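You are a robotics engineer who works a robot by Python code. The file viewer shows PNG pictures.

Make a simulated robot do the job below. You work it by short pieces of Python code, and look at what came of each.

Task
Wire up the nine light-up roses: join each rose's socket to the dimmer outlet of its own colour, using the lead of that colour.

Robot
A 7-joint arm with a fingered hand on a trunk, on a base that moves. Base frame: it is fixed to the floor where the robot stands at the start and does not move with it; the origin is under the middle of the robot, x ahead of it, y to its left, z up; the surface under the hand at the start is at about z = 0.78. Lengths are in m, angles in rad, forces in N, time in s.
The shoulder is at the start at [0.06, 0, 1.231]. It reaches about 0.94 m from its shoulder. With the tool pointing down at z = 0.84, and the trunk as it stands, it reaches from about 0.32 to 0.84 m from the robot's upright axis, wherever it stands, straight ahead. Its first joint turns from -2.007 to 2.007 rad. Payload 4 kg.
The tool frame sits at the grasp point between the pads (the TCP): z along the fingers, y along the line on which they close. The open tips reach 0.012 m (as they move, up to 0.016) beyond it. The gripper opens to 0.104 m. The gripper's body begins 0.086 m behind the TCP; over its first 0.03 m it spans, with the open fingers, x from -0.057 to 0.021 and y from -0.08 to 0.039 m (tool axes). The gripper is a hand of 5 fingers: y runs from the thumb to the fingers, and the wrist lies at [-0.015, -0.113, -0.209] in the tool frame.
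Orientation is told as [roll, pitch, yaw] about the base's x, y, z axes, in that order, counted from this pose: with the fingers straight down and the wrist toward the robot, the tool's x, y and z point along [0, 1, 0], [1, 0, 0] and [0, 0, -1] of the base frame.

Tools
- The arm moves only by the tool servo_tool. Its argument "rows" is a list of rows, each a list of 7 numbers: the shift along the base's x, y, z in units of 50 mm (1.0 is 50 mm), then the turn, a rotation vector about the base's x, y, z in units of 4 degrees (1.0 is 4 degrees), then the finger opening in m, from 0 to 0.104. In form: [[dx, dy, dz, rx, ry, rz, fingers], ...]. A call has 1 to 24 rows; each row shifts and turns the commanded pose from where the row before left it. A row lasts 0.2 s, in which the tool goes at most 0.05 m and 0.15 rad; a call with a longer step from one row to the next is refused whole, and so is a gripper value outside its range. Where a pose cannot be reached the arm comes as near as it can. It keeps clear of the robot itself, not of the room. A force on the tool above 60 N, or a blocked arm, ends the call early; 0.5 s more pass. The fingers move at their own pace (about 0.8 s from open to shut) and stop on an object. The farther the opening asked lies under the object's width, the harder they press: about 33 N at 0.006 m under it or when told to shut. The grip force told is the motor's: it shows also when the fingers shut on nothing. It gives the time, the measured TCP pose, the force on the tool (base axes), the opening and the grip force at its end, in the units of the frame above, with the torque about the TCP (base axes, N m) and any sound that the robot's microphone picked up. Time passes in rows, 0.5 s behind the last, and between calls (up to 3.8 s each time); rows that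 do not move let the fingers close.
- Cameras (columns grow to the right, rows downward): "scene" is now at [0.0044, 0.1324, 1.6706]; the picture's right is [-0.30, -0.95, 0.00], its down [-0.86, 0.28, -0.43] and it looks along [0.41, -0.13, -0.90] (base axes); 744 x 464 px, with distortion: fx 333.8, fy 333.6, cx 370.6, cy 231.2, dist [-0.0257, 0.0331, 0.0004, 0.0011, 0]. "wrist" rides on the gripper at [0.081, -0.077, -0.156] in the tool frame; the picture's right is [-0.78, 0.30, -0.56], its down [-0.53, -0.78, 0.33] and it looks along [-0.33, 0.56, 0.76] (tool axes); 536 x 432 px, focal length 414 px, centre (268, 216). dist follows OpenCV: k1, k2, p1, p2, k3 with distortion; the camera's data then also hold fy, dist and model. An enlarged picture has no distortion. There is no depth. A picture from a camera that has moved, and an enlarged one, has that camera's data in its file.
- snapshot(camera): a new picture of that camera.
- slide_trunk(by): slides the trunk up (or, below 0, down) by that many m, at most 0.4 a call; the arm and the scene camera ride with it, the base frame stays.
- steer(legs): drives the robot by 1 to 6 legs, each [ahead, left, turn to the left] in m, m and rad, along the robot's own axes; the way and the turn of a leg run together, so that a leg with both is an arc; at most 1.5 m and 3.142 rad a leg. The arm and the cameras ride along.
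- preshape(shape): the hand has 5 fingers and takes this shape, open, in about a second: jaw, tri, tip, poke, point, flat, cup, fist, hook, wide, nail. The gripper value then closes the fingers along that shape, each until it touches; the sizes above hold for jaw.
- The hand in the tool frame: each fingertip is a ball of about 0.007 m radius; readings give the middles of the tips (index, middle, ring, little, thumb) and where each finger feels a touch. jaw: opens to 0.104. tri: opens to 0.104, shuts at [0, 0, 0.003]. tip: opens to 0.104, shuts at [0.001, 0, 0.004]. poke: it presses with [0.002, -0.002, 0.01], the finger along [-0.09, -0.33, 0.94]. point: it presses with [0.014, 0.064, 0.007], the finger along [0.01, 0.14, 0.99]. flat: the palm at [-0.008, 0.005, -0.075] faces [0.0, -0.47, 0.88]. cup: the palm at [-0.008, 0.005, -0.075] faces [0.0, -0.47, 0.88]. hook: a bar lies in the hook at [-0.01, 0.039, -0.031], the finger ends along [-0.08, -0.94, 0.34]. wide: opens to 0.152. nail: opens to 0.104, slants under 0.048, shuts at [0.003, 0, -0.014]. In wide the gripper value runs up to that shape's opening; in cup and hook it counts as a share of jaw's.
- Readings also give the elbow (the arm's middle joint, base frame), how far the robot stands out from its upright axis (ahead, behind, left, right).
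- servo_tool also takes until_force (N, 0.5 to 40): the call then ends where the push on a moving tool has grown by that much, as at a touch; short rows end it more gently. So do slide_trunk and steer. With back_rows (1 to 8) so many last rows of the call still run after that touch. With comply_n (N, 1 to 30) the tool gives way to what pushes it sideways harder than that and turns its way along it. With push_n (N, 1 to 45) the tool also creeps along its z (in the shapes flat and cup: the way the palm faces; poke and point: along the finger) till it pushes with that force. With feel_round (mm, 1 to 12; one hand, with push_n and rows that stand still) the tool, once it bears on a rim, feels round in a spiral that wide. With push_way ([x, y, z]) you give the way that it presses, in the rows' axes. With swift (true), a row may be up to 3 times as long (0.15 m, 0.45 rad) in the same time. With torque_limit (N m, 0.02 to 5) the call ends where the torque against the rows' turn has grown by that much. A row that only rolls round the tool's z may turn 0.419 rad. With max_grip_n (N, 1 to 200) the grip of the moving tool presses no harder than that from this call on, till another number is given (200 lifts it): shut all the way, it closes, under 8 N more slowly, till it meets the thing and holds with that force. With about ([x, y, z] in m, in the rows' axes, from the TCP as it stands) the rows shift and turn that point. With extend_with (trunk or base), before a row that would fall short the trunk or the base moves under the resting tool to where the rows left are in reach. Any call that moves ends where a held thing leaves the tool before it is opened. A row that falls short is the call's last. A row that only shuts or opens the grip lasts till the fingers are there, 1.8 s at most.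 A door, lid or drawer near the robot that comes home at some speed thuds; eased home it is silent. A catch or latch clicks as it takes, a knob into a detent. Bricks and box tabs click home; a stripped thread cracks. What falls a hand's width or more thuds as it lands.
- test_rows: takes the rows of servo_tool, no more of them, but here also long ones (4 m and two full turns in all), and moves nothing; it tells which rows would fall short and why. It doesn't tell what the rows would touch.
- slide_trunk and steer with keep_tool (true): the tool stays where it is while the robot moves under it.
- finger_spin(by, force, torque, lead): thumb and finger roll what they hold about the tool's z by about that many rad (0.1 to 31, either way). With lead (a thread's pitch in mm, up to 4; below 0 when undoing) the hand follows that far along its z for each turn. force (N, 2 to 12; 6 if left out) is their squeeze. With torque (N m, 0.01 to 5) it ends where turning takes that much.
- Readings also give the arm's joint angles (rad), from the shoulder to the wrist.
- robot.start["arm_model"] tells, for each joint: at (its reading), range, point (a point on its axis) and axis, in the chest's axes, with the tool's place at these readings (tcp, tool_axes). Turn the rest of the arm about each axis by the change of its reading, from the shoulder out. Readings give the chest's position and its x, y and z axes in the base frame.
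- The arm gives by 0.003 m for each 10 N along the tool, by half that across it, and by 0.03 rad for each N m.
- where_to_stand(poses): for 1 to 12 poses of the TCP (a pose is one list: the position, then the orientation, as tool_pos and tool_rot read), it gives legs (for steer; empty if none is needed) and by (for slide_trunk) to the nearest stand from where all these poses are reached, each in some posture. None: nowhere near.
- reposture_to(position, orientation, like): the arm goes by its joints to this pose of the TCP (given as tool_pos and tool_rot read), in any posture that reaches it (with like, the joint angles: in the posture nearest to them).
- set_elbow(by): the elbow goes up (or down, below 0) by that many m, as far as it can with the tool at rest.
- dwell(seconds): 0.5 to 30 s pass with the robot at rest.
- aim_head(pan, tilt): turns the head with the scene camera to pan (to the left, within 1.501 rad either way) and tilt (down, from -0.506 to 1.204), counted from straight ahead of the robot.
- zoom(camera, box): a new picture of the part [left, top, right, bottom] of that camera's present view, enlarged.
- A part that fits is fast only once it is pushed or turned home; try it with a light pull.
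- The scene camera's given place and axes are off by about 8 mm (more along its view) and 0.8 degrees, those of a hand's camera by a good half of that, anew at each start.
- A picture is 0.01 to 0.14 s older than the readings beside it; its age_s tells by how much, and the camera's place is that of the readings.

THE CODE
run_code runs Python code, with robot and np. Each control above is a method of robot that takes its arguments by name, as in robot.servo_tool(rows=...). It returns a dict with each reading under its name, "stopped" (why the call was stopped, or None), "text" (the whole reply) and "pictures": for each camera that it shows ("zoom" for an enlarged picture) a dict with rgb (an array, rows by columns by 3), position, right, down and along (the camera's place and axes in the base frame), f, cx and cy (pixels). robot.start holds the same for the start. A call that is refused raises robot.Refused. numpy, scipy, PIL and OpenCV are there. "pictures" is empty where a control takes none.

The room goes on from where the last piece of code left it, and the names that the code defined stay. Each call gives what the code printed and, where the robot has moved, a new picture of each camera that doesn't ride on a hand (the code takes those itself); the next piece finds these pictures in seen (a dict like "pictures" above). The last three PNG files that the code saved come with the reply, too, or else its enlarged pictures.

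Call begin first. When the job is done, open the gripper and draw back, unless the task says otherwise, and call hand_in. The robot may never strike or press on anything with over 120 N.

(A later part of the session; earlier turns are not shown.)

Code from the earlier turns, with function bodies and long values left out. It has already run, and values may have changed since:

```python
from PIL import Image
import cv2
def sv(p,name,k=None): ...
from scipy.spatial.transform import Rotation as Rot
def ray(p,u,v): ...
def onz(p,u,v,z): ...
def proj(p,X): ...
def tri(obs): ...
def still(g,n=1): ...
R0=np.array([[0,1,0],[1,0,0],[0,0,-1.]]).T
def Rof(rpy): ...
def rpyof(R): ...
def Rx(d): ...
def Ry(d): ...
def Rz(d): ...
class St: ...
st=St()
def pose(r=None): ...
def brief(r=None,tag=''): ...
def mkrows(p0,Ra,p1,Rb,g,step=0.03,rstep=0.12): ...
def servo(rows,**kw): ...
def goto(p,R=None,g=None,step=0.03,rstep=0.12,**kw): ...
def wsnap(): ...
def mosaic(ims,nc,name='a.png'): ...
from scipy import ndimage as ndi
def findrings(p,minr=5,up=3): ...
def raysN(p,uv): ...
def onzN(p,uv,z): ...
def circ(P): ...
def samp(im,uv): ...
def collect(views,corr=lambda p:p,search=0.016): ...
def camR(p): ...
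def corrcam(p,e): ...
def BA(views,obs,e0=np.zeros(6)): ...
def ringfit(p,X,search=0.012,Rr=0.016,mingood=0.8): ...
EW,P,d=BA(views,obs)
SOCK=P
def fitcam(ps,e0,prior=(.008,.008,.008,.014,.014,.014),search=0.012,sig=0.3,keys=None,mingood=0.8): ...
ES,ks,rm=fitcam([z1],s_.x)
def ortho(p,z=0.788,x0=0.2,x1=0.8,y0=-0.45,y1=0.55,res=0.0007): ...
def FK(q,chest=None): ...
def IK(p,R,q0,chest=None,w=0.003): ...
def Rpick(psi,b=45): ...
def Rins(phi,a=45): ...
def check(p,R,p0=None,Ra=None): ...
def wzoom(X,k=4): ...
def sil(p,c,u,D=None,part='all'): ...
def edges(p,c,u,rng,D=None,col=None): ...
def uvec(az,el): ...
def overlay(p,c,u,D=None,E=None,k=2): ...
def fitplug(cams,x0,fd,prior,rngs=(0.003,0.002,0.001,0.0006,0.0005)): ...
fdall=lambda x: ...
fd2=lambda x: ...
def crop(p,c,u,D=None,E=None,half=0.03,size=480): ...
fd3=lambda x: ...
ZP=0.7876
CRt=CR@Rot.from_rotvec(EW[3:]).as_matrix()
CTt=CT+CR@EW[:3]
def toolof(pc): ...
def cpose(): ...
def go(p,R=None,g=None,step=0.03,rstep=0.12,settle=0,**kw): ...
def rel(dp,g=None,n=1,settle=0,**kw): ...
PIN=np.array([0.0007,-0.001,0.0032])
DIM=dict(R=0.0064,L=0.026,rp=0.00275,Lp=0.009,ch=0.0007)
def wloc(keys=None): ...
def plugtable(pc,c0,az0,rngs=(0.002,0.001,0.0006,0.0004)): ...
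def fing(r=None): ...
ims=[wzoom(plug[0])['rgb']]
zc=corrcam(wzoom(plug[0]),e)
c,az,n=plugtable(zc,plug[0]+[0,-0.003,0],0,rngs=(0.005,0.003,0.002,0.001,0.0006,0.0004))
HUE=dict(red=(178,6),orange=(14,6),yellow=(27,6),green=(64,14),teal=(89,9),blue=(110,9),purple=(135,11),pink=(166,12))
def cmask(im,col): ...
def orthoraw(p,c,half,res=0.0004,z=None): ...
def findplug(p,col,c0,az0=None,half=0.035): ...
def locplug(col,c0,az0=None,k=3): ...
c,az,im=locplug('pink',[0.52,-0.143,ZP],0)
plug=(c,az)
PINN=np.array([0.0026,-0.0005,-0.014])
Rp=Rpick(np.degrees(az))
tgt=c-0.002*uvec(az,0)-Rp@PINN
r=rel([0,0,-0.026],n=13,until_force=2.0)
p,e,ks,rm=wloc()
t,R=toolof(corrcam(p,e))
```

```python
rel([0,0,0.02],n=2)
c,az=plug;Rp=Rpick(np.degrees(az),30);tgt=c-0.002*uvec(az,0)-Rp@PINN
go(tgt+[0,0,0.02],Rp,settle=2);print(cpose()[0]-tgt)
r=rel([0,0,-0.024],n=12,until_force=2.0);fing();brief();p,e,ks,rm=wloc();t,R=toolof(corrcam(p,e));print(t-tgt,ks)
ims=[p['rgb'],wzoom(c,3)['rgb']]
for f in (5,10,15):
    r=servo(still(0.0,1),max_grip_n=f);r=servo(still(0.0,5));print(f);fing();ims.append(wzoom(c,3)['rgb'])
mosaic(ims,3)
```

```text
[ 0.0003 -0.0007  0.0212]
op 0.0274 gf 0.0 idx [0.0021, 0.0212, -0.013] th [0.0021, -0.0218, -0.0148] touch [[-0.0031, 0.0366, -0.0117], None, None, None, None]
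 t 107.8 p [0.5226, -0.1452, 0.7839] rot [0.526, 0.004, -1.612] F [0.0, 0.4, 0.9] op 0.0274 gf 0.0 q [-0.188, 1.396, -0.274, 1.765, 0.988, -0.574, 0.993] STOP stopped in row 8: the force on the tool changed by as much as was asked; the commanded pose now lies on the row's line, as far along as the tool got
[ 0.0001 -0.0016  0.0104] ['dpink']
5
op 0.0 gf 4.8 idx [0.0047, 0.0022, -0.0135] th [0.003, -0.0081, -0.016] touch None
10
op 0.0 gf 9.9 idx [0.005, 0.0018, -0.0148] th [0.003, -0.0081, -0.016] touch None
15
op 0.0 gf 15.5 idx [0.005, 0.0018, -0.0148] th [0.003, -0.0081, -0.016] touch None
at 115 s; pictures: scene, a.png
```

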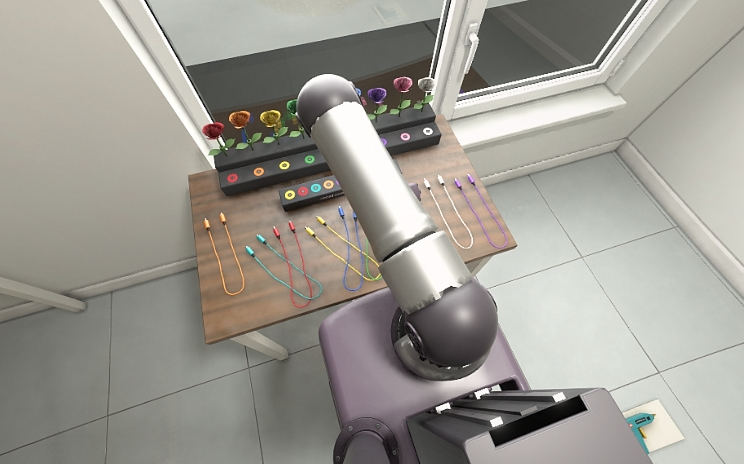

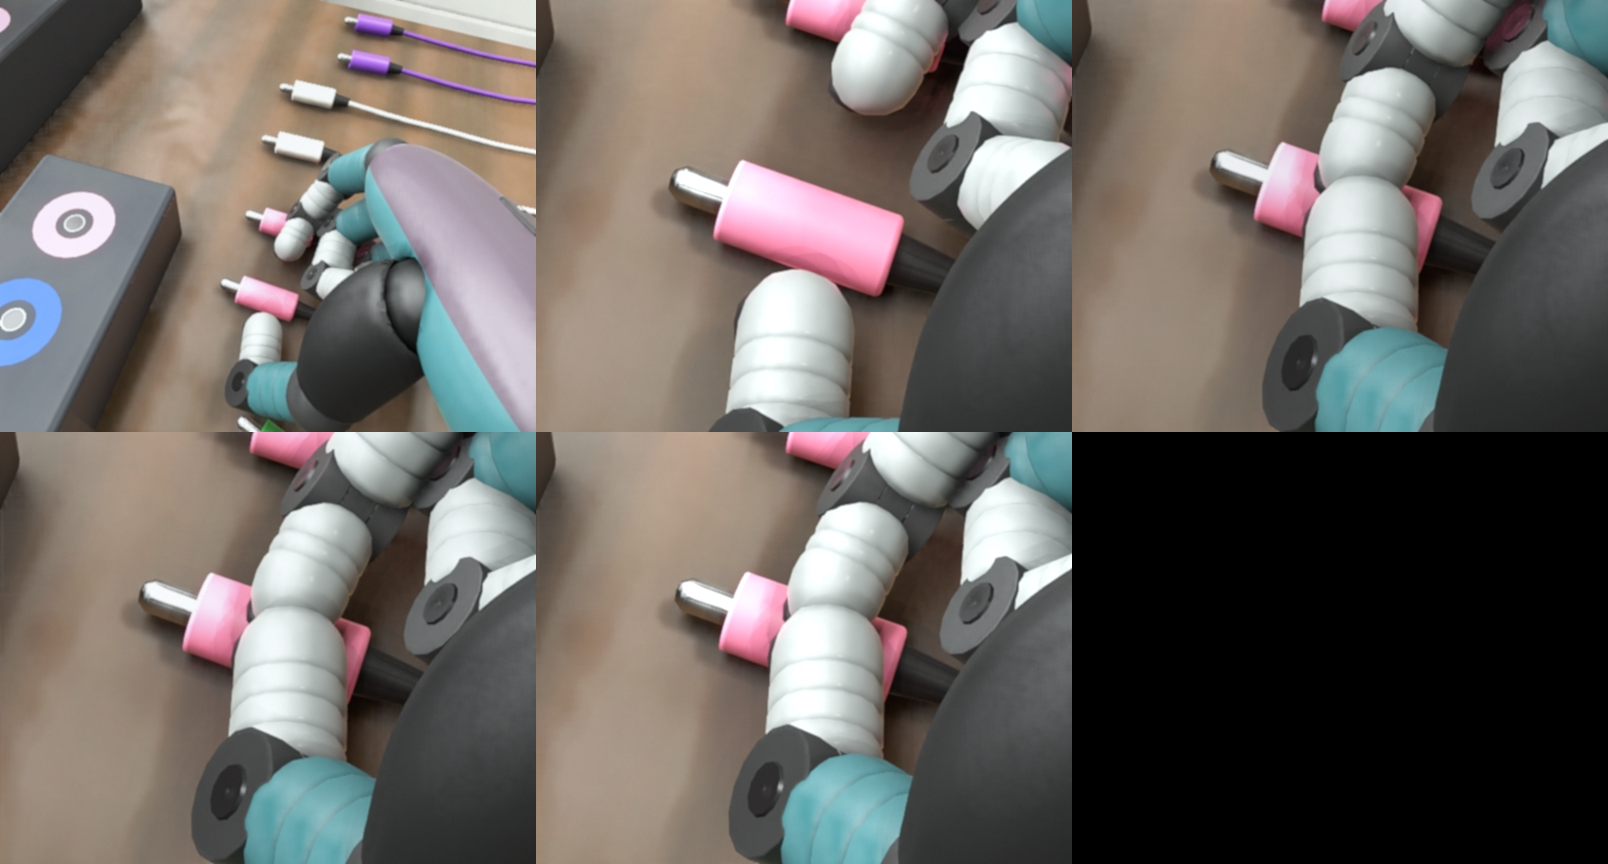

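```python
r=servo(still(0.028,3));rel([0,0,0.04],n=3)
st.r=robot.preshape(shape='tip');r=servo(still(0.03,4));fing()
Rp=Rpick(np.degrees(plug[1]));go(plug[0]-Rp@PIN+[-0.005,0.005,0.03],Rp,settle=2)
c,az,im=locplug('pink',plug[0],0);plug=(c,az)
Rp=Rpick(np.degrees(az));tgt=c-0.0025*uvec(az,0)-Rp@PIN
go(tgt+[0,0,0.012],Rp,settle=2);print(cpose()[0]-tgt)
r=rel([0,0,-0.016],n=8,until_force=3.0);fing();brief();p,e,ks,rm=wloc();t,R=toolof(corrcam(p,e));print(t-tgt,ks)
ims=[im]
r=servo(still(0.0,1),max_grip_n=12);r=servo(still(0.0,4));fing();ims.append(wzoom(c,4)['rgb'])
r=rel([0,0,0.02],n=4,settle=2);fing();t,R=cpose();ims.append(wzoom(t+R@[0.002,0,0.006])['rgb'])
st.r=robot.dwell(seconds=8);fing();ims.append(wzoom(t+R@[0.002,0,0.006])['rgb'])
mosaic(ims,2)
```

```text
op 0.0288 gf 0.0 idx [0.0003, 0.0217, 0.0034] th [-0.0003, -0.0227, 0.0034] touch None
plug pink [ 0.5204 -0.1432  0.7876] az -3.7 inl 34 seed [ 0.5218 -0.1441] -4.1 area 351 rings 4
[-0.0008  0.0018  0.0108]
op 0.0316 gf 0.0 idx [0.0003, 0.0217, 0.0034] th [-0.0006, -0.0223, 0.0019] touch [None, None, None, None, [-0.0044, -0.0241, 0.0113]]
 t 124.0 p [0.5154, -0.1441, 0.7906] rot [0.79, -0.002, -1.633] F [-0.2, -0.9, 1.5] op 0.0316 gf 0.0 q [-0.143, 1.473, -0.192, 1.815, 0.817, -0.915, 1.321] STOP stopped in row 7: the force on the tool changed by as much as was asked; the commanded pose now lies on the row's line, as far along as the tool got
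[ 0.0027 -0.0006  0.0023] ['dpink', 'rwhite']
op 0.0066 gf 5.9 idx [0.0005, 0.0092, 0.0037] th [0.0008, -0.0137, 0.0027] touch [[0.0002, 0.0036, 0.0048], None, None, None, [-0.0006, -0.007, 0.0039]]
op 0.0066 gf 5.7 idx [0.0005, 0.0092, 0.0037] th [0.0008, -0.0137, 0.0027] touch [[-0.0001, 0.0032, 0.0048], None, None, None, [-0.0007, -0.0074, 0.0046]]
op 0.0077 gf 5.4 idx [0.0008, 0.0077, 0.0043] th [0.0008, -0.0137, 0.0027] touch [[0.0005, 0.0033, 0.0052], None, None, None, [0.0004, -0.0074, 0.004]]
at 136 s; pictures: scene, a.png
```

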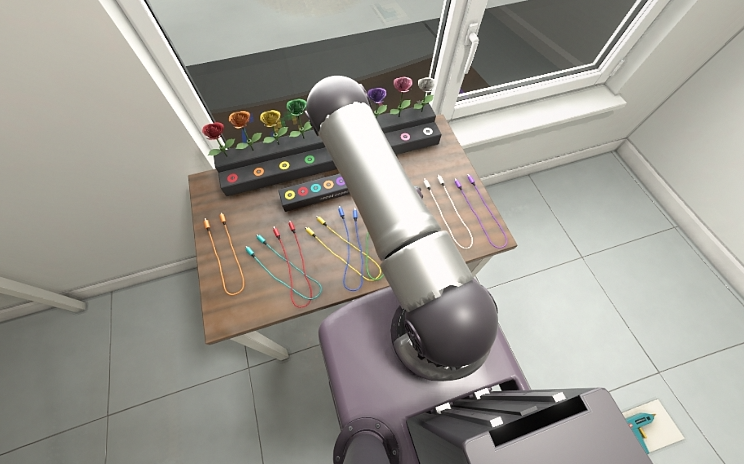

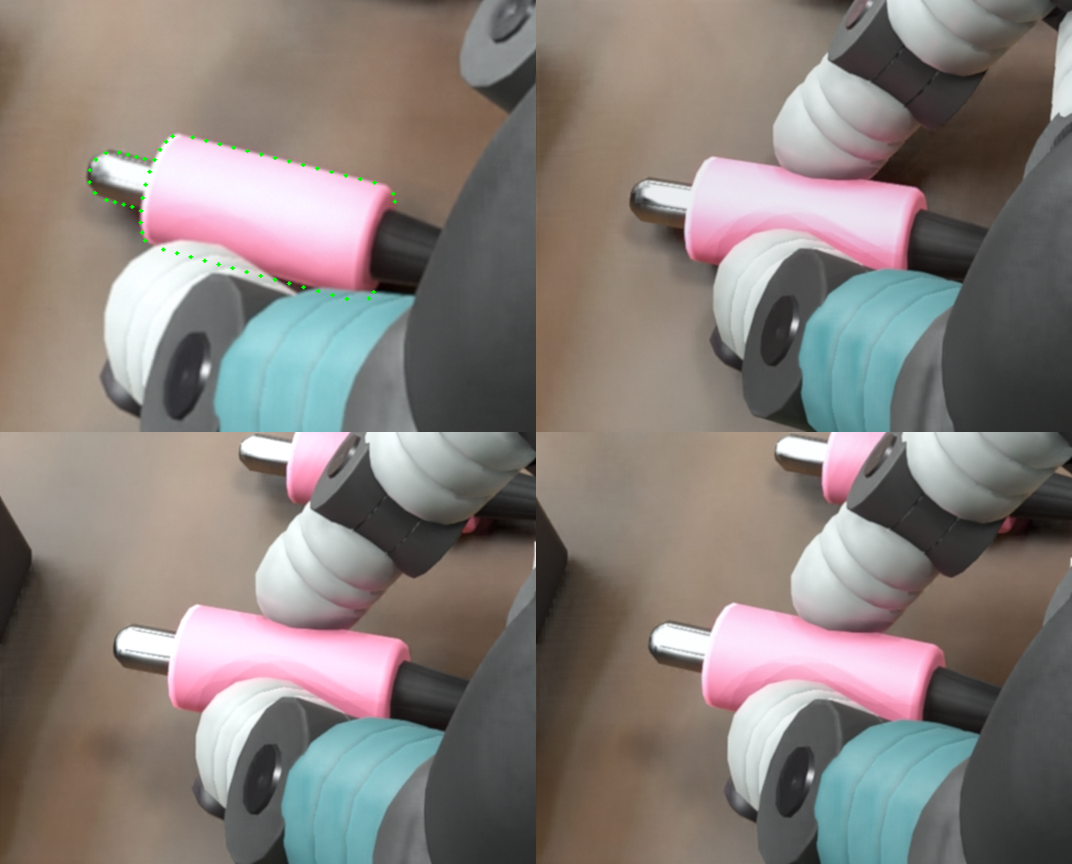

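```python
def tcam(p):
    """camera data of a wrist picture expressed in the tool frame"""
    q={k:v for k,v in p.items() if k!='_b'};q['position']=CTt.copy();q['right'],q['down'],q['along']=CRt.T;return q
def hvec(th,yw): return np.array([np.cos(th)*np.cos(yw),np.sin(yw),np.sin(th)*np.cos(yw)])
HB=[200,240,334,348]
def hzoom(box=None): return robot.zoom(camera='wrist',box=box or [190,235,324,343])['pictures']['zoom']
def fithand(z,x0,ysig=0.0004,wsig=0.04,rngs=(0.002,0.0012,0.0007,0.0004),y0=None):
    q=tcam(z);x0=np.array(x0,float);xp=x0.copy()
    if y0 is not None: xp[1]=y0
    x,E,n,s=fitplug([q],x0,lambda x:(x[:3],hvec(x[3],x[4]),DIM),lambda x:(x-xp)/[.003,ysig,.003,.2,wsig],rngs)
    tip=x[:3]+hvec(x[3],x[4])*(DIM['L']/2+DIM['Lp'])
    print('inhand c',x[:3]*1000,'th',round(np.degrees(x[3]),1),'yw',round(np.degrees(x[4]),1),'tip',tip*1000,'inl',n)
    return x,crop(q,x[:3],hvec(x[3],x[4]),half=0.028,size=536)[52:484]
hx,i0=fithand(hzoom(),[0.0,-0.002,0.007,np.radians(45),0])
go([0.52,-0.14,0.89],None,step=0.02);fing()
hx,i1=fithand(hzoom(),hx)
check([0.56,-0.137,0.90],Rins(10))
go([0.56,-0.137,0.90],Rins(10),rstep=0.1,settle=2);fing();brief()
hx2,i2=fithand(hzoom(),hx)
mosaic([i0,i1,i2,wsnap()[0]['rgb']],2)
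```

```text
inhand c [-1.642  -2.2723  5.9679] th 44.4 yw -0.4 tip [14.0798 -2.4431 21.3561] inl 27
op 0.0077 gf 5.2 idx [0.0008, 0.0077, 0.0043] th [0.0008, -0.0137, 0.0027] touch [[0.0005, 0.0037, 0.0051], None, None, None, [0.0, -0.0083, 0.0036]]
inhand c [-1.5676 -2.3299  5.9354] th 42.9 yw -1.0 tip [14.5474 -2.7072 20.9075] inl 28
every row is in reach
fingertips at the last pose, as now bent (base frame): [[0.569, -0.138, 0.895], [0.552, -0.103, 0.946], [0.551, -0.111, 0.962], [0.551, -0.116, 0.975], [0.548, -0.141, 0.896]]
op 0.0076 gf 5.4 idx [0.0008, 0.0077, 0.0043] th [0.0008, -0.0137, 0.0027] touch [[0.0001, 0.0034, 0.0046], None, None, None, [0.0003, -0.0077, 0.0037]]
 t 143.0 p [0.5588, -0.1373, 0.8988] rot [-0.79, -0.004, 0.168] F [-0.31, 0.43, 0.14] op 0.0076 gf 5.4 q [-0.654, 1.375, -0.806, 1.911, 0.222, -0.511, -0.021] 
inhand c [-1.6421 -2.1995  6.1904] th 41.5 yw -0.8 tip [14.8281 -2.5203 20.7723] inl 35
at 143 s; pictures: scene, a.png
```

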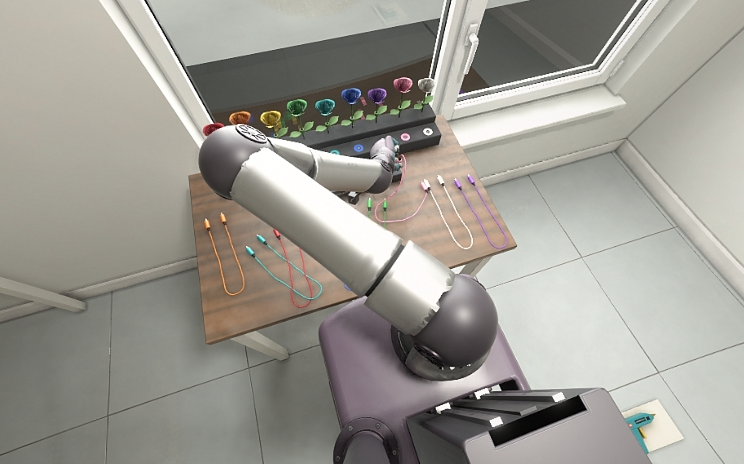

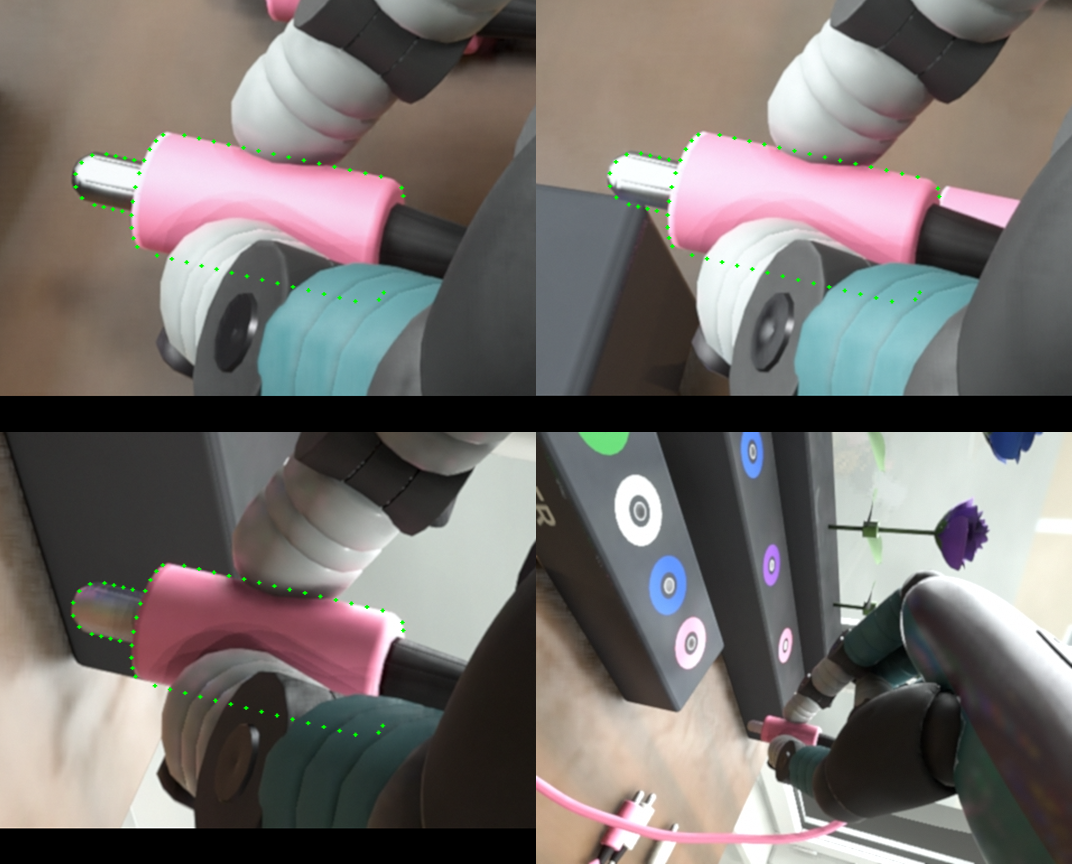

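```python
def szoom(X,k=4):
    p=robot.snapshot(camera='scene')['pictures']['scene'];uv=proj(corrcam(p,ES),X);w,h=744/k,464/k
    x0=float(np.clip(uv[0]-w/2,0,744-w));y0=float(np.clip(uv[1]-h/2,0,464-h))
    return robot.zoom(camera='scene',box=[x0,y0,x0+w,y0+h])['pictures']['zoom']
zs=szoom([0.52,-0.16,0.83],4);sv(zs,'a.png',2)
print(st.r['elbow'],st.r['chest position'])
```

```text
[0.3315, 0.2075, 1.3022] [0.002, 0.0014, 1.237]
at 143 s; pictures: a.png
```

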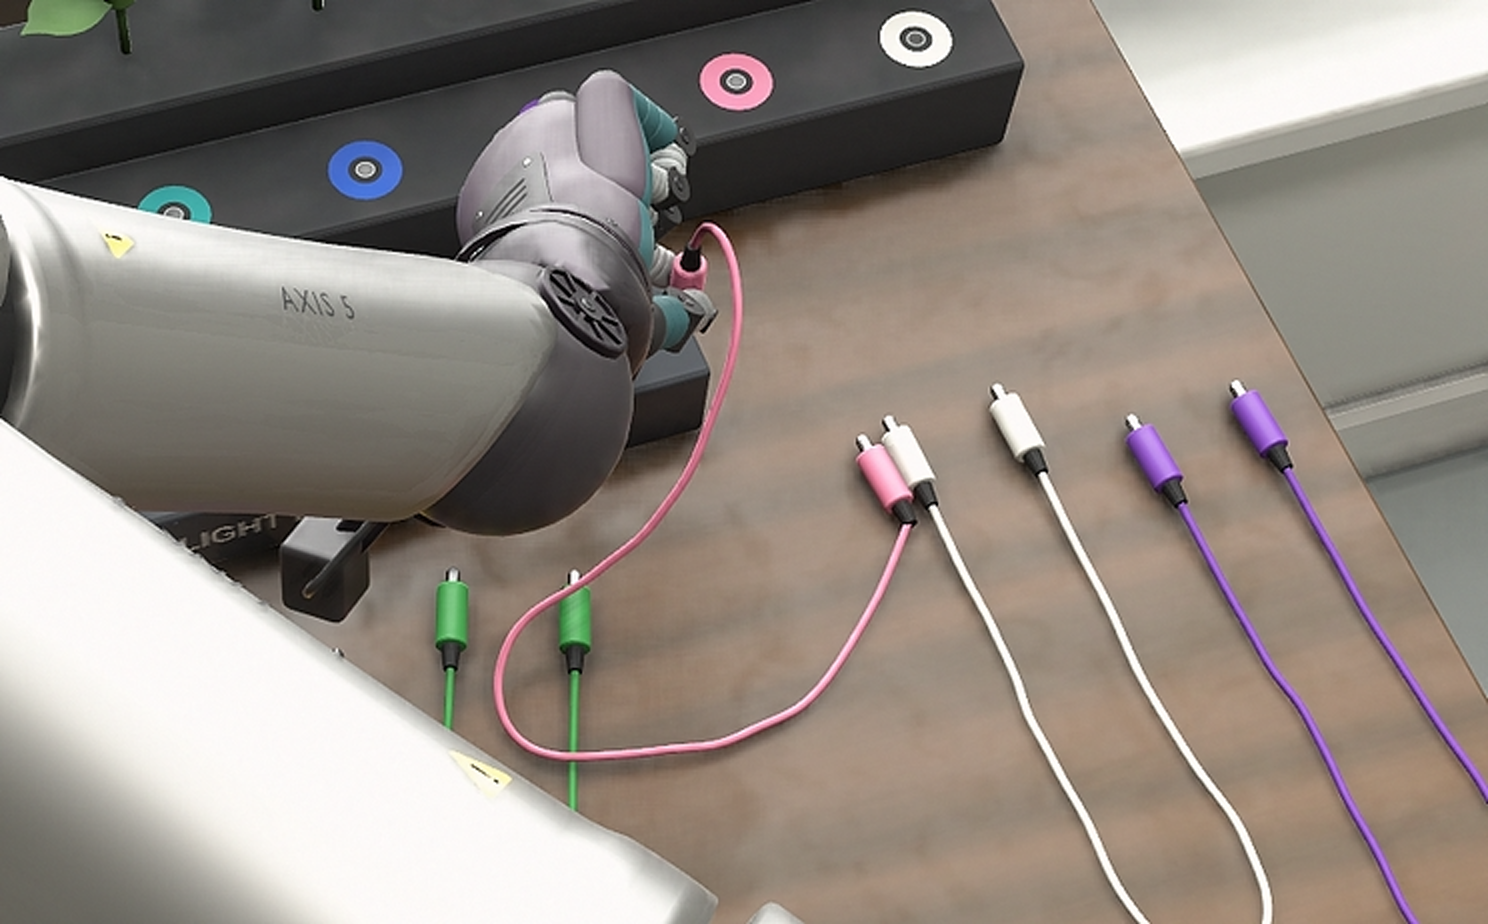

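```python
def hplug(hx):
    u=hvec(hx[3],hx[4]);return hx[:3]+u*(DIM['L']/2+DIM['Lp']),u
def Rup(hx,phi):
    tip,u=hplug(hx);R=Rins(phi,90-np.degrees(hx[3]));a=R@u;b=np.array([0,0,-1.]);v=np.cross(a,b)
    return Rot.from_rotvec(v/np.linalg.norm(v)*np.arcsin(np.linalg.norm(v))).as_matrix()@R if np.linalg.norm(v)>1e-9 else R
def state(key,hx,y0=None):
    """locate tool on the rings, refit plug in hand; returns tip error to the socket"""
    p,_=wsnap();z=hzoom([150,215,329,359])
    e,ks,rm=fitcam([p,z],EW,prior=(.0007,.0007,.0007,.0015,.0015,.0015),sig=0.1,search=0.004,mingood=0.6)
    t,R=toolof(corrcam(p,e));hx,im=fithand(hzoom(),hx,y0=y0);tip,u=hplug(hx)
    err=t+R@tip-SOCK[key];print('tip-socket mm',err*1000,'axis',R@u,'rings',ks,round(rm,3))
    zc=corrcam(z,e);imz=z['rgb'].copy()
    for q in proj(zc,np.array([SOCK[key],SOCK[key]+[0,0,err[2]]])): cv2.drawMarker(imz,(int(round(q[0])),int(round(q[1]))),(255,0,0),cv2.MARKER_CROSS,9,1)
    return hx,t,R,err,[im,imz]
hx=hx2;key='dpink';R=Rup(hx,10);tip,u=hplug(hx)
go(SOCK[key]+[0,0,0.025]-R@tip,R,step=0.02);go(SOCK[key]+[0,0,0.008]-R@tip,R,step=0.01,settle=2);fing();brief()
hx,t,R,err,ims=state(key,hx)
rel([-err[0],-err[1],0.004-err[2]],settle=3)
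hx,t,R,err,ims2=state(key,hx)
mosaic(ims+ims2,2);sv(szoom(SOCK[key],6),'b.png')
```

```text
op 0.008 gf 5.3 idx [0.0012, 0.0091, 0.0041] th [0.0024, -0.0116, 0.0031] touch [[-0.0001, 0.0047, 0.0053], None, None, None, [-0.0001, -0.0071, 0.0039]]
 t 145.1 p [0.5986, -0.13, 0.8555] rot [-0.848, -0.012, 0.176] F [0.18, 0.21, -0.28] op 0.008 gf 5.3 q [-0.693, 1.581, -0.85, 1.702, 0.398, -0.405, -0.044] 
inhand c [-1.1587 -1.2361  6.3146] th 41.6 yw 1.9 tip [15.2886 -0.5048 20.9074] inl 36
tip-socket mm [2.1885 0.3161 8.3719] axis [ 0.0462  0.0083 -0.9989] rings ['dgreen', 'dwhite', 'dblue', 'dpink', 'rblue', 'rpurple', 'dblue', 'dpink'] 0.165
inhand c [-1.4689 -1.3751  6.819 ] th 41.2 yw 0.8 tip [15.0774 -1.0628 21.3146] inl 39
tip-socket mm [-0.043  -0.6747  4.2203] axis [ 0.0263  0.0108 -0.9996] rings ['dgreen', 'dwhite', 'dblue', 'dpink', 'rblue', 'rpurple', 'dblue', 'dpink'] 0.164
at 146 s; pictures: scene, a.png, b.png
```

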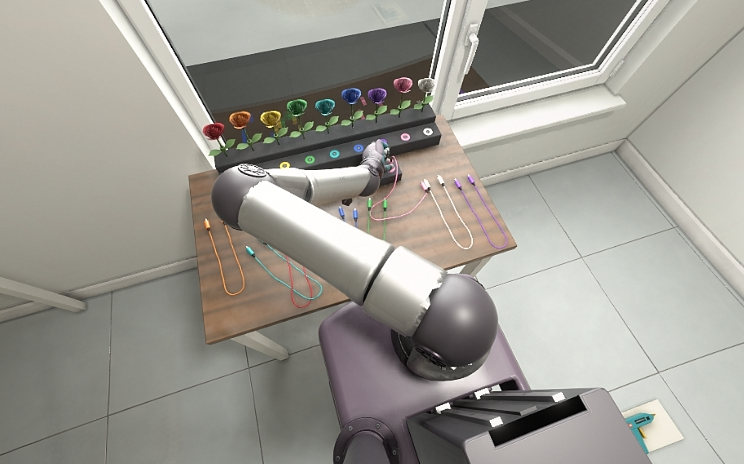

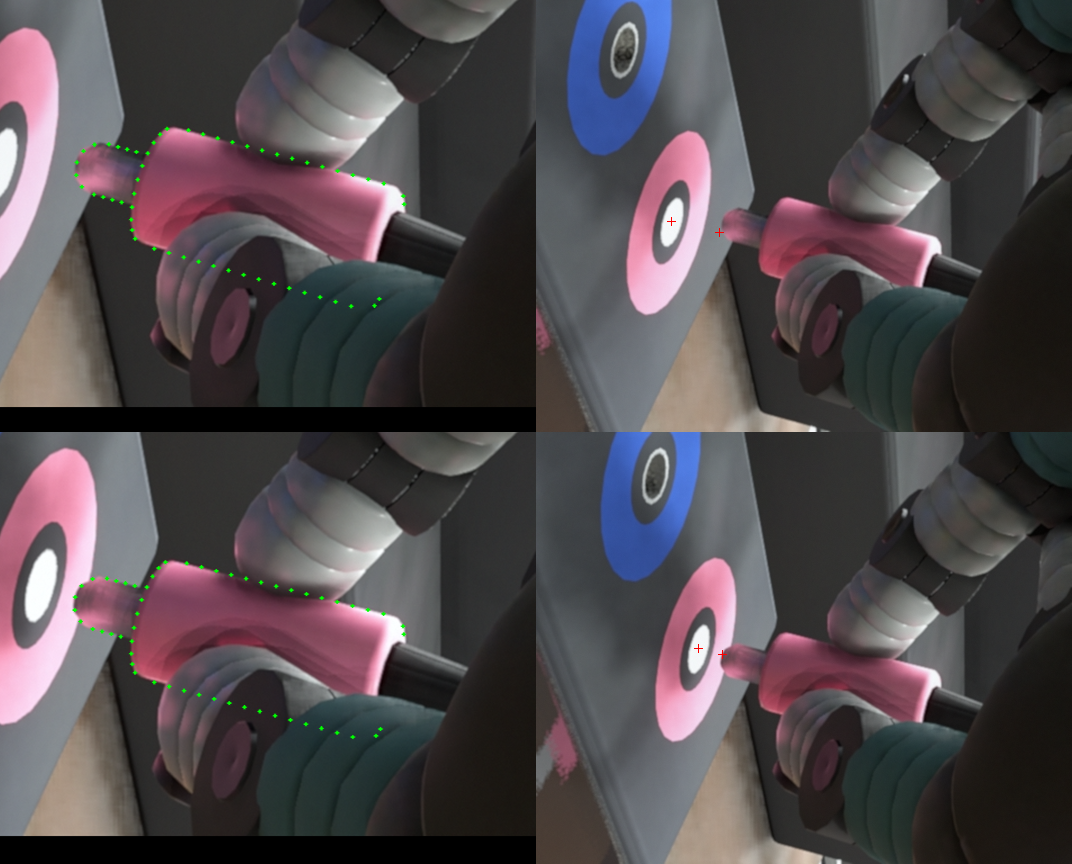

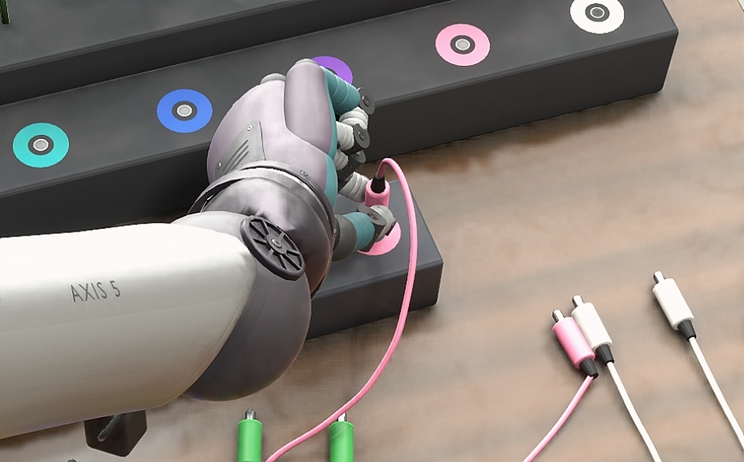

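```python
rel([0,0.0005,-0.002],settle=2)
ims=[]
for i in range(12):
    r=rel([0,0,-0.001],settle=3)
    F=np.array(r['mean force']);print(i,r['tool_pos'],F,r['opening'],r['finger_force'],r.get('touch'),[ (k,r[k]) for k in r if k not in robot.start and k not in('mean force','touch',"joints allow a turn about the tool's z of")])
    if i%2==1: ims.append(hzoom()['rgb'])
    if np.linalg.norm(F)>5: break
hx,t,R,err,i2=state(key,hx)
mosaic(ims+i2,3)
```

```text
0 [0.5979, -0.1303, 0.8482] [-0.26 -0.23 -0.38] 0.0078 5.4 [[-0.0004, 0.0038, 0.0054], None, None, None, [-0.0011, -0.0072, 0.0047]] []
1 [0.5991, -0.1297, 0.8471] [ 0.15 -0.04 -0.11] 0.0078 5.4 [[-0.0001, 0.0033, 0.005], None, None, None, [0.0002, -0.007, 0.0042]] []
2 [0.5986, -0.1295, 0.8468] [ 0.   -0.17 -0.3 ] 0.0078 5.2 [[0.0004, 0.004, 0.0053], None, None, None, [-0.0012, -0.0065, 0.0038]] []
3 [0.5973, -0.1297, 0.8458] [ 0.29 -0.46  0.01] 0.0 6.1 None [('stopped in row 3', 'the held thing left the tool; the commanded pose is now the measured one')]
4 [0.5964, -0.13, 0.8442] [0.18 0.26 0.2 ] 0.0 12.4 None []
5 [0.5987, -0.1302, 0.8443] [ 0.28 -0.32  0.06] 0.0 11.8 None []
6 [0.5983, -0.129, 0.8437] [ 0.36 -0.09 -0.48] 0.0 12.0 None []
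7 [0.5974, -0.1298, 0.8417] [-0.2  -0.01 -0.11] 0.0 11.9 None []
8 [0.5985, -0.1303, 0.8411] [-0.23 -0.21 -0.11] 0.0 12.6 None []
9 [0.5981, -0.1295, 0.8384] [0.3  0.21 0.15] 0.0 12.3 None []
10 [0.5977, -0.1301, 0.8389] [-0.01  0.08  0.22] 0.0 12.1 None []
11 [0.5983, -0.1291, 0.8374] [ 0.02  0.17 -0.06] 0.0 12.0 None []
inhand c [-2.0412 -1.7002  6.8417] th 40.7 yw -1.3 tip [14.6236 -2.208  21.1953] inl 12
tip-socket mm [-1.437   0.263  -8.1639] axis [-0.0123  0.0127 -0.9998] rings ['dgreen', 'dwhite', 'dblue', 'dpink', 'rblue', 'rpurple', 'dblue', 'dpink'] 0.197
at 160 s; pictures: scene, a.png
```

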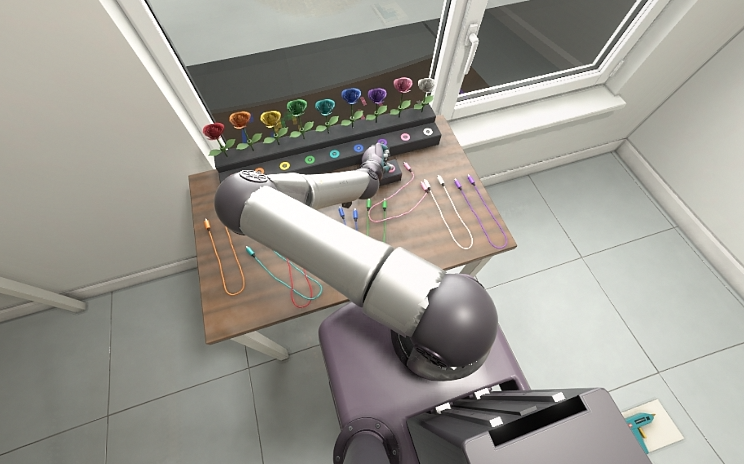

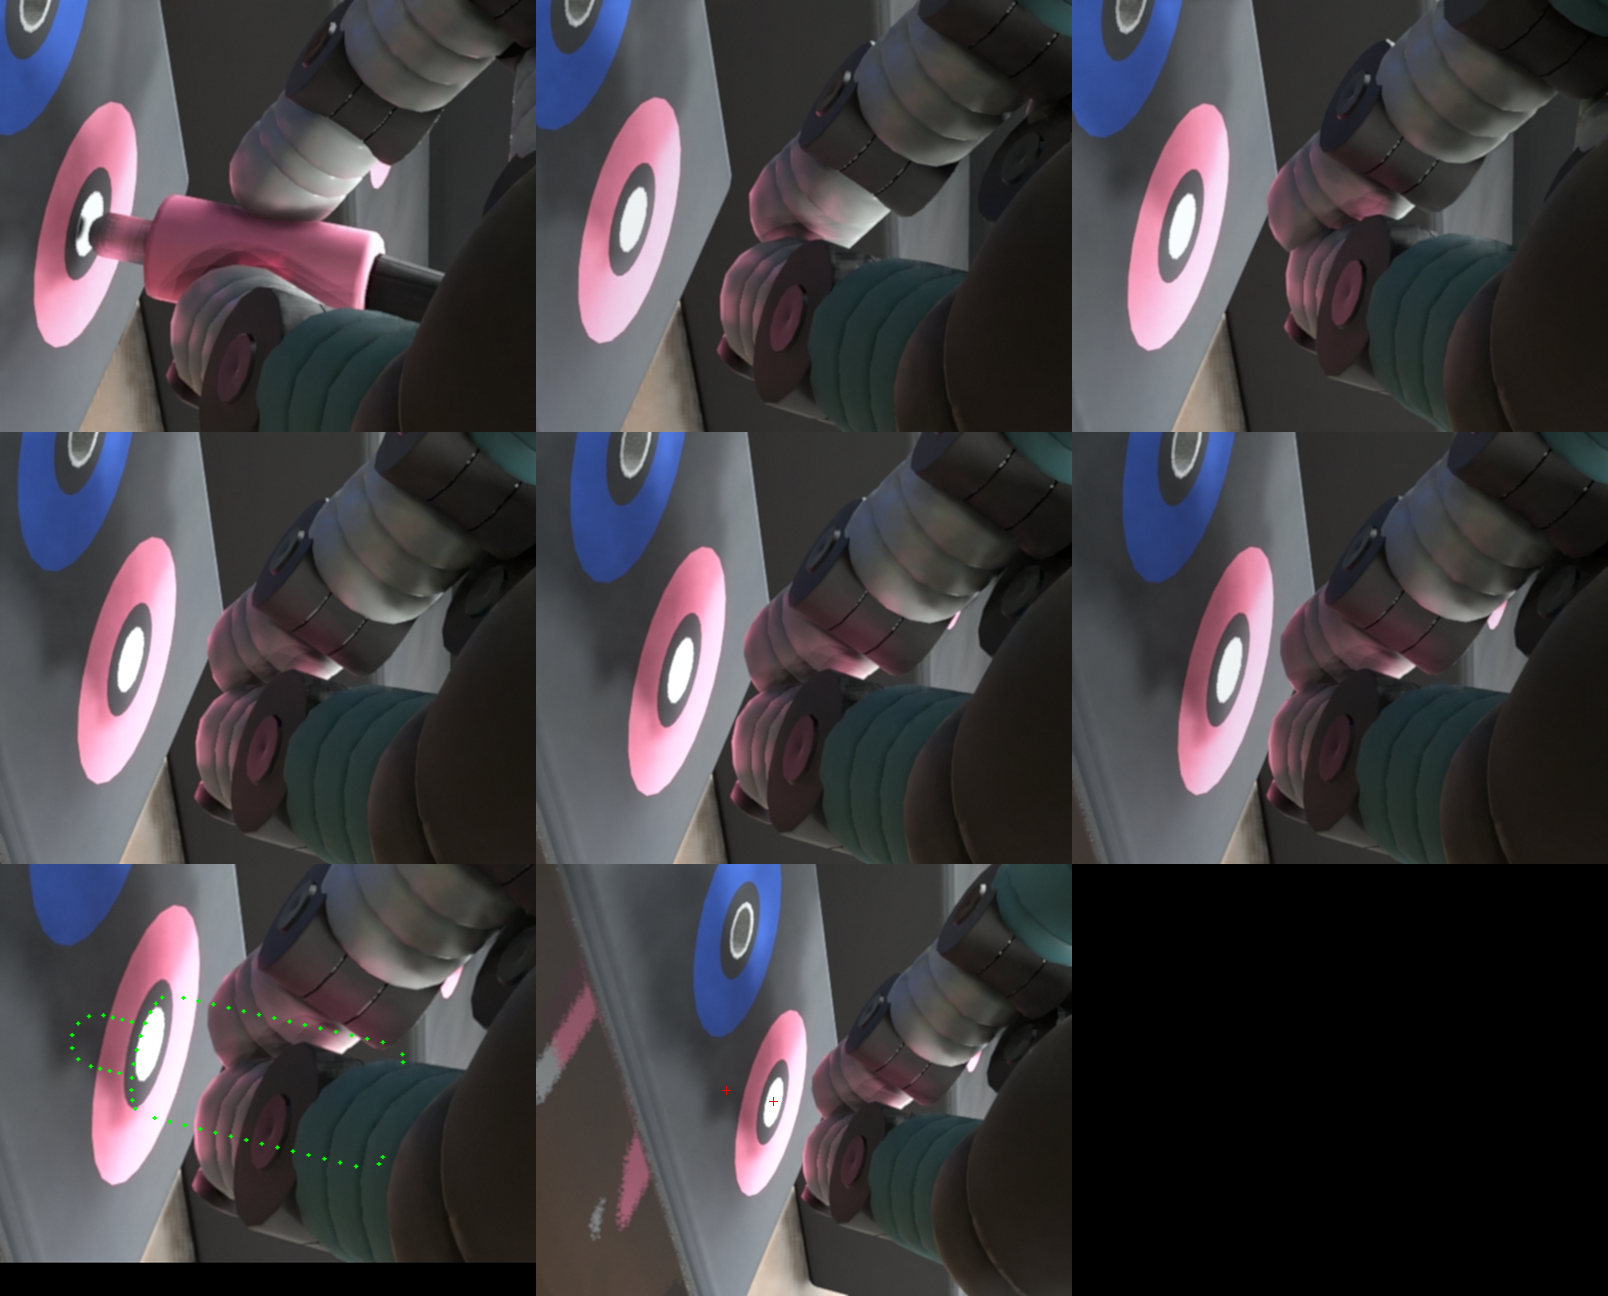

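```python
old=np.array(Image.open('b.png'))[...,:3]
zs=szoom(SOCK[key],6);zo=dict(zs);zo['rgb']=old
eo,ks,rm=fitcam([zo],ES,search=0.008);print(eo,ks,rm)
tip,u=hplug(hx2);print(hx2)
c=SOCK[key]+np.array([-0.00004,-0.0007,0.0042])+np.array([-0.026,-0.011,1])*0.022
io=crop(corrcam(zo,eo),c,np.array([0.026,0.011,-1]),half=0.035,size=700)
r=servo(still(0.03,2));rel([-0.02,0,0.08],n=4)
Image.fromarray(io).save('a.png')
zs=szoom([0.55,-0.17,0.79],4);sv(zs,'c.png',2)
```

```text
[ 0.0009 -0.005   0.0065  0.0131  0.0135 -0.0008] ['rteal', 'rblue', 'rpink'] 0.009469714708780486
[-0.0016 -0.0022  0.0062  0.7247 -0.0146]
at 165 s; pictures: scene, a.png, c.png
```

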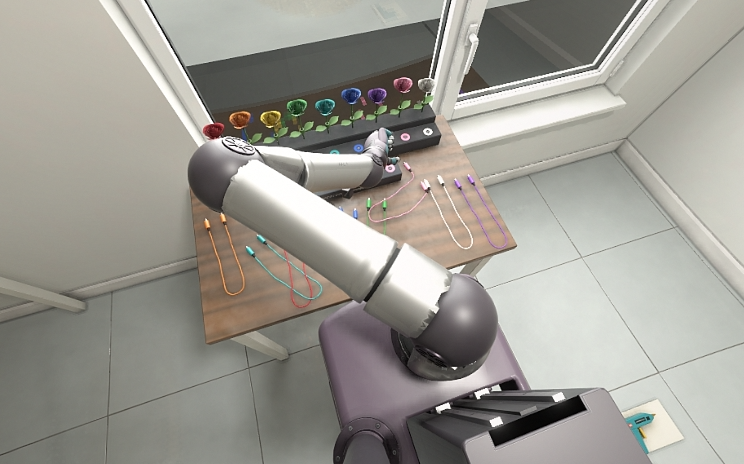

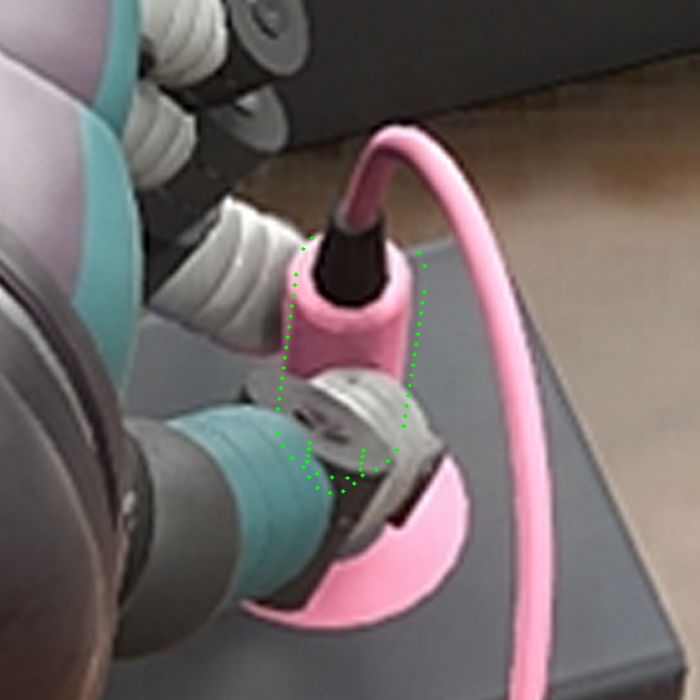

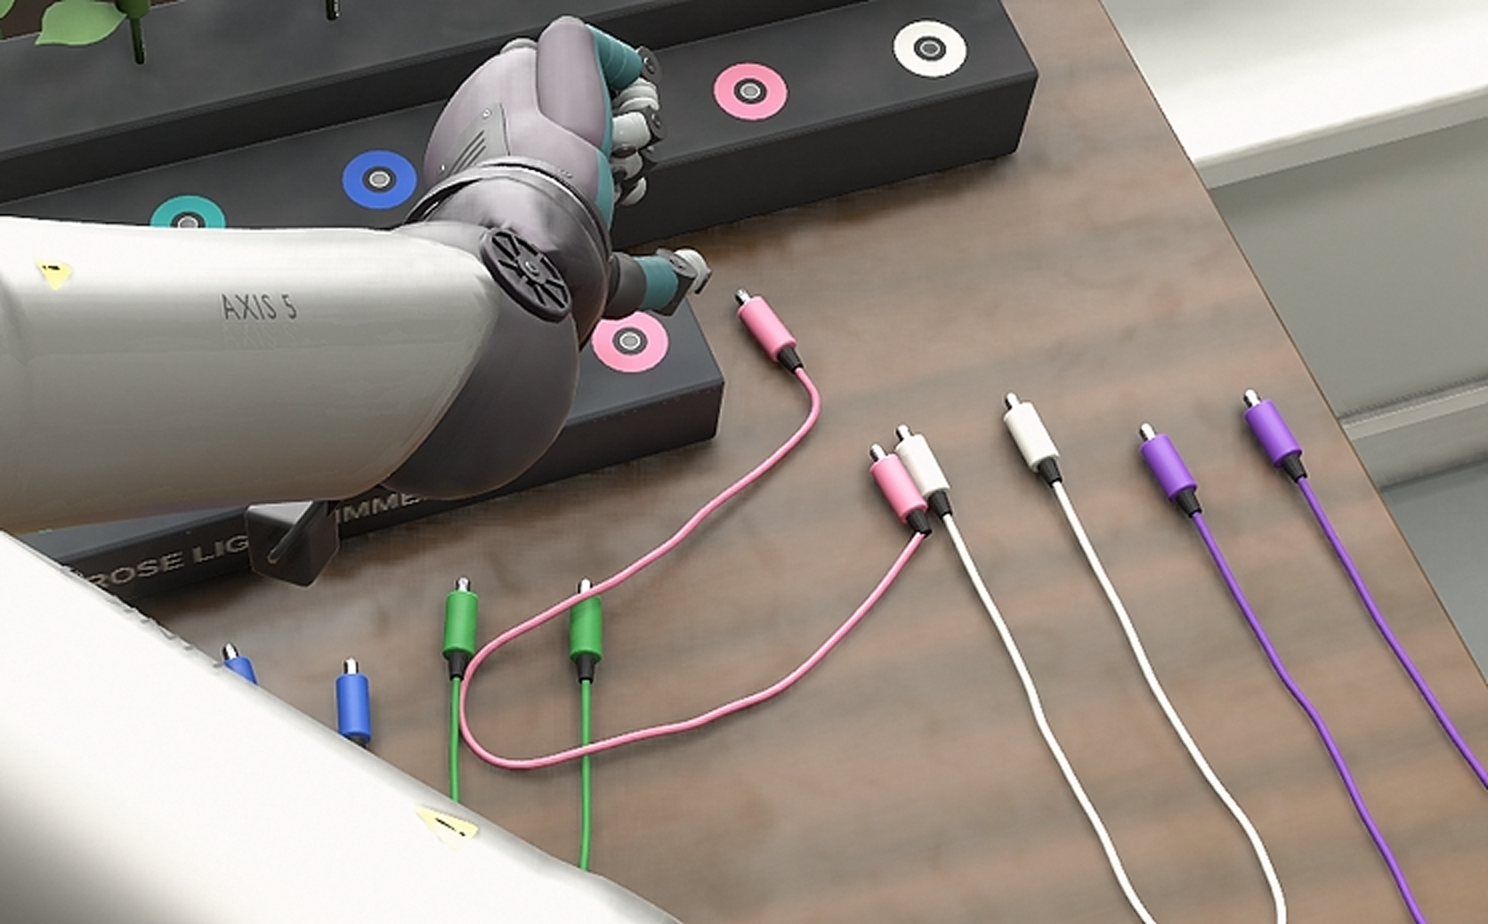

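```python
def smap(box=None,x0=0.22,x1=0.76,y0=-0.43,y1=0.5,res=0.00065,name='a.png'):
    global ES
    box=box or [180,100,530,350]
    z=robot.zoom(camera='scene',box=box)['pictures']['zoom']
    im=ortho(corrcam(z,ES),ZP,x0,x1,y0,y1,res);Image.fromarray(im).save(name);return z
go([0.50,-0.25,0.93],Rz(-20)@R0);brief()
p,e,ks,rm=wloc();pc=corrcam(p,e)
Image.fromarray(ortho(pc,ZP,0.35,0.72,-0.42,0.0,0.0005)).save('a.png');sv(p,'b.png')
print(findplug(pc,'pink',np.array([0.615,-0.205,ZP])))
```

```text
t 168.2 p [0.5002, -0.2505, 0.9281] rot [0.004, 0.001, -0.353] F [0.1, -0.7, 1.0] op 0.0287 gf 0.0 q [0.52, 0.871, -0.099, 1.894, -0.67, -0.33, 0.504] 
(array([ 0.6136, -0.2032,  0.7876]), np.float64(0.20304721998253772), 0.00035728)
at 168 s; pictures: scene, a.png, b.png
```

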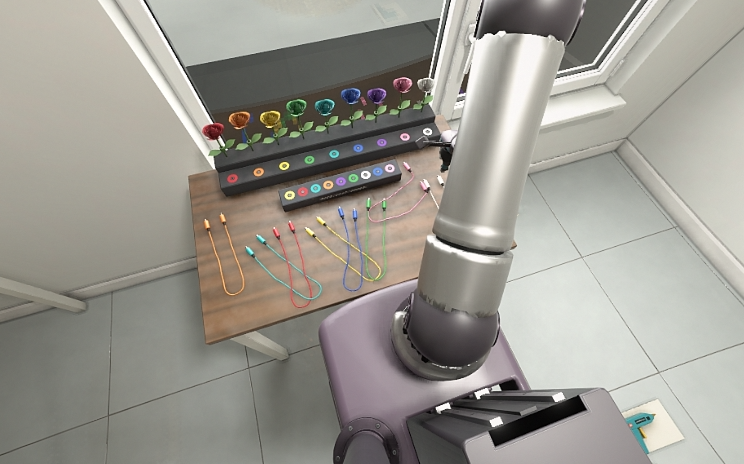

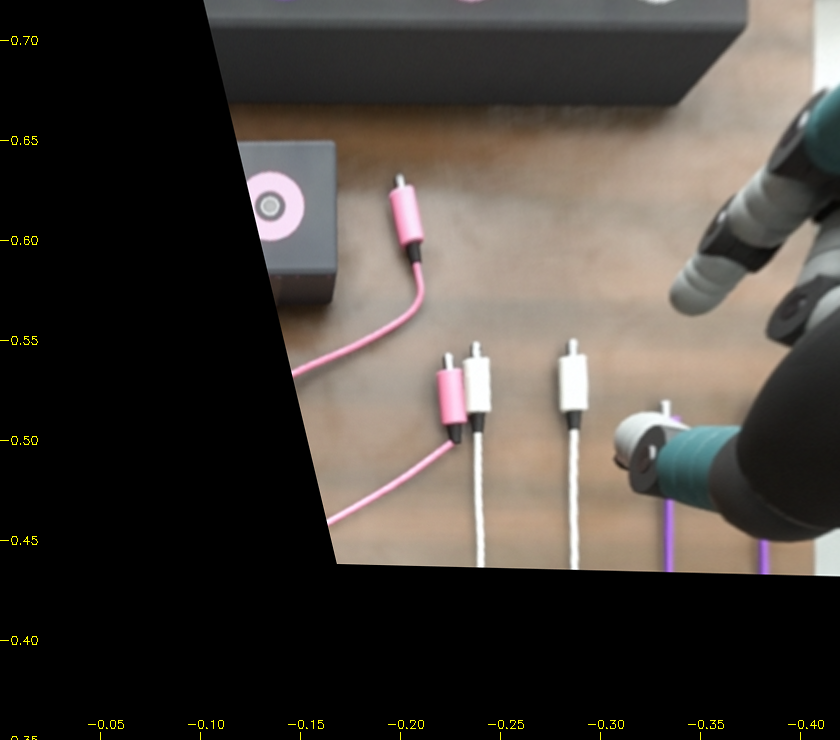

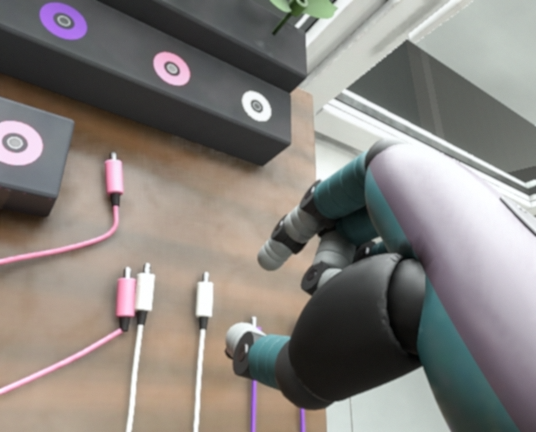

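```python
def pinch_at(c,az,b=45,g=0.03,dy=0.0,back=0.0025,f=12,pin=None,opt='B',hover=0.05,uf=2.5,close=True):
    pin=PIN if pin is None else pin
    Rp=Rpick(np.degrees(az),b) if opt=='B' else Rz(np.degrees(az)+90)@Rx(-b)@R0
    u=uvec(az,0);nl=np.array([-u[1],u[0],0]);tgt=c-back*u-Rp@pin+dy*nl
    go(tgt+[0,0,hover],Rp,g=g);r=go(tgt+[0,0,0.014],Rp,step=0.008,until_force=4)
    if r['stopped']: fing();return False
    p,e,ks,rm=wloc();t,R=toolof(corrcam(p,e));d=tgt+[0,0,0.014]-t
    rel(d,settle=1)
    r=rel([0,0,-0.016],n=8,until_force=uf);p,e,ks,rm=wloc();t,R=toolof(corrcam(p,e));print('down at',(t-tgt)*1000,ks);fing()
    if (t-tgt)[2]>0.005: return False
    if close:
        servo(still(0.0,1),max_grip_n=f);servo(still(0.0,3));fing()
    return True
c,az,im=locplug('pink',[0.6136,-0.2032,ZP],0.2)
go([0.56,-0.22,0.90],Rpick(11,15))
ok=pinch_at(c,az,b=15,g=0.024,dy=-0.003,hover=0.07);print(ok)
mosaic([im,wsnap()[0]['rgb'],hzoom()['rgb']],3)
```

```text
plug pink [ 0.6108 -0.2035  0.7876] az 13.9 inl 23 seed [ 0.6124 -0.2033] 15.3 area 320 rings 3
down at [-0.9569  0.1855  2.4707] ['rpink', 'rwhite']
op 0.0242 gf 0.0 idx [-0.0004, 0.0183, 0.0046] th [-0.0003, -0.0207, 0.0032] touch None
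op 0.0094 gf 11.4 idx [0.0024, 0.0083, 0.0039] th [0.0002, -0.0107, 0.0025] touch [[0.0022, 0.0045, 0.0051], None, None, None, [0.0006, -0.0063, 0.0041]]
True
at 180 s; pictures: scene, a.png
```

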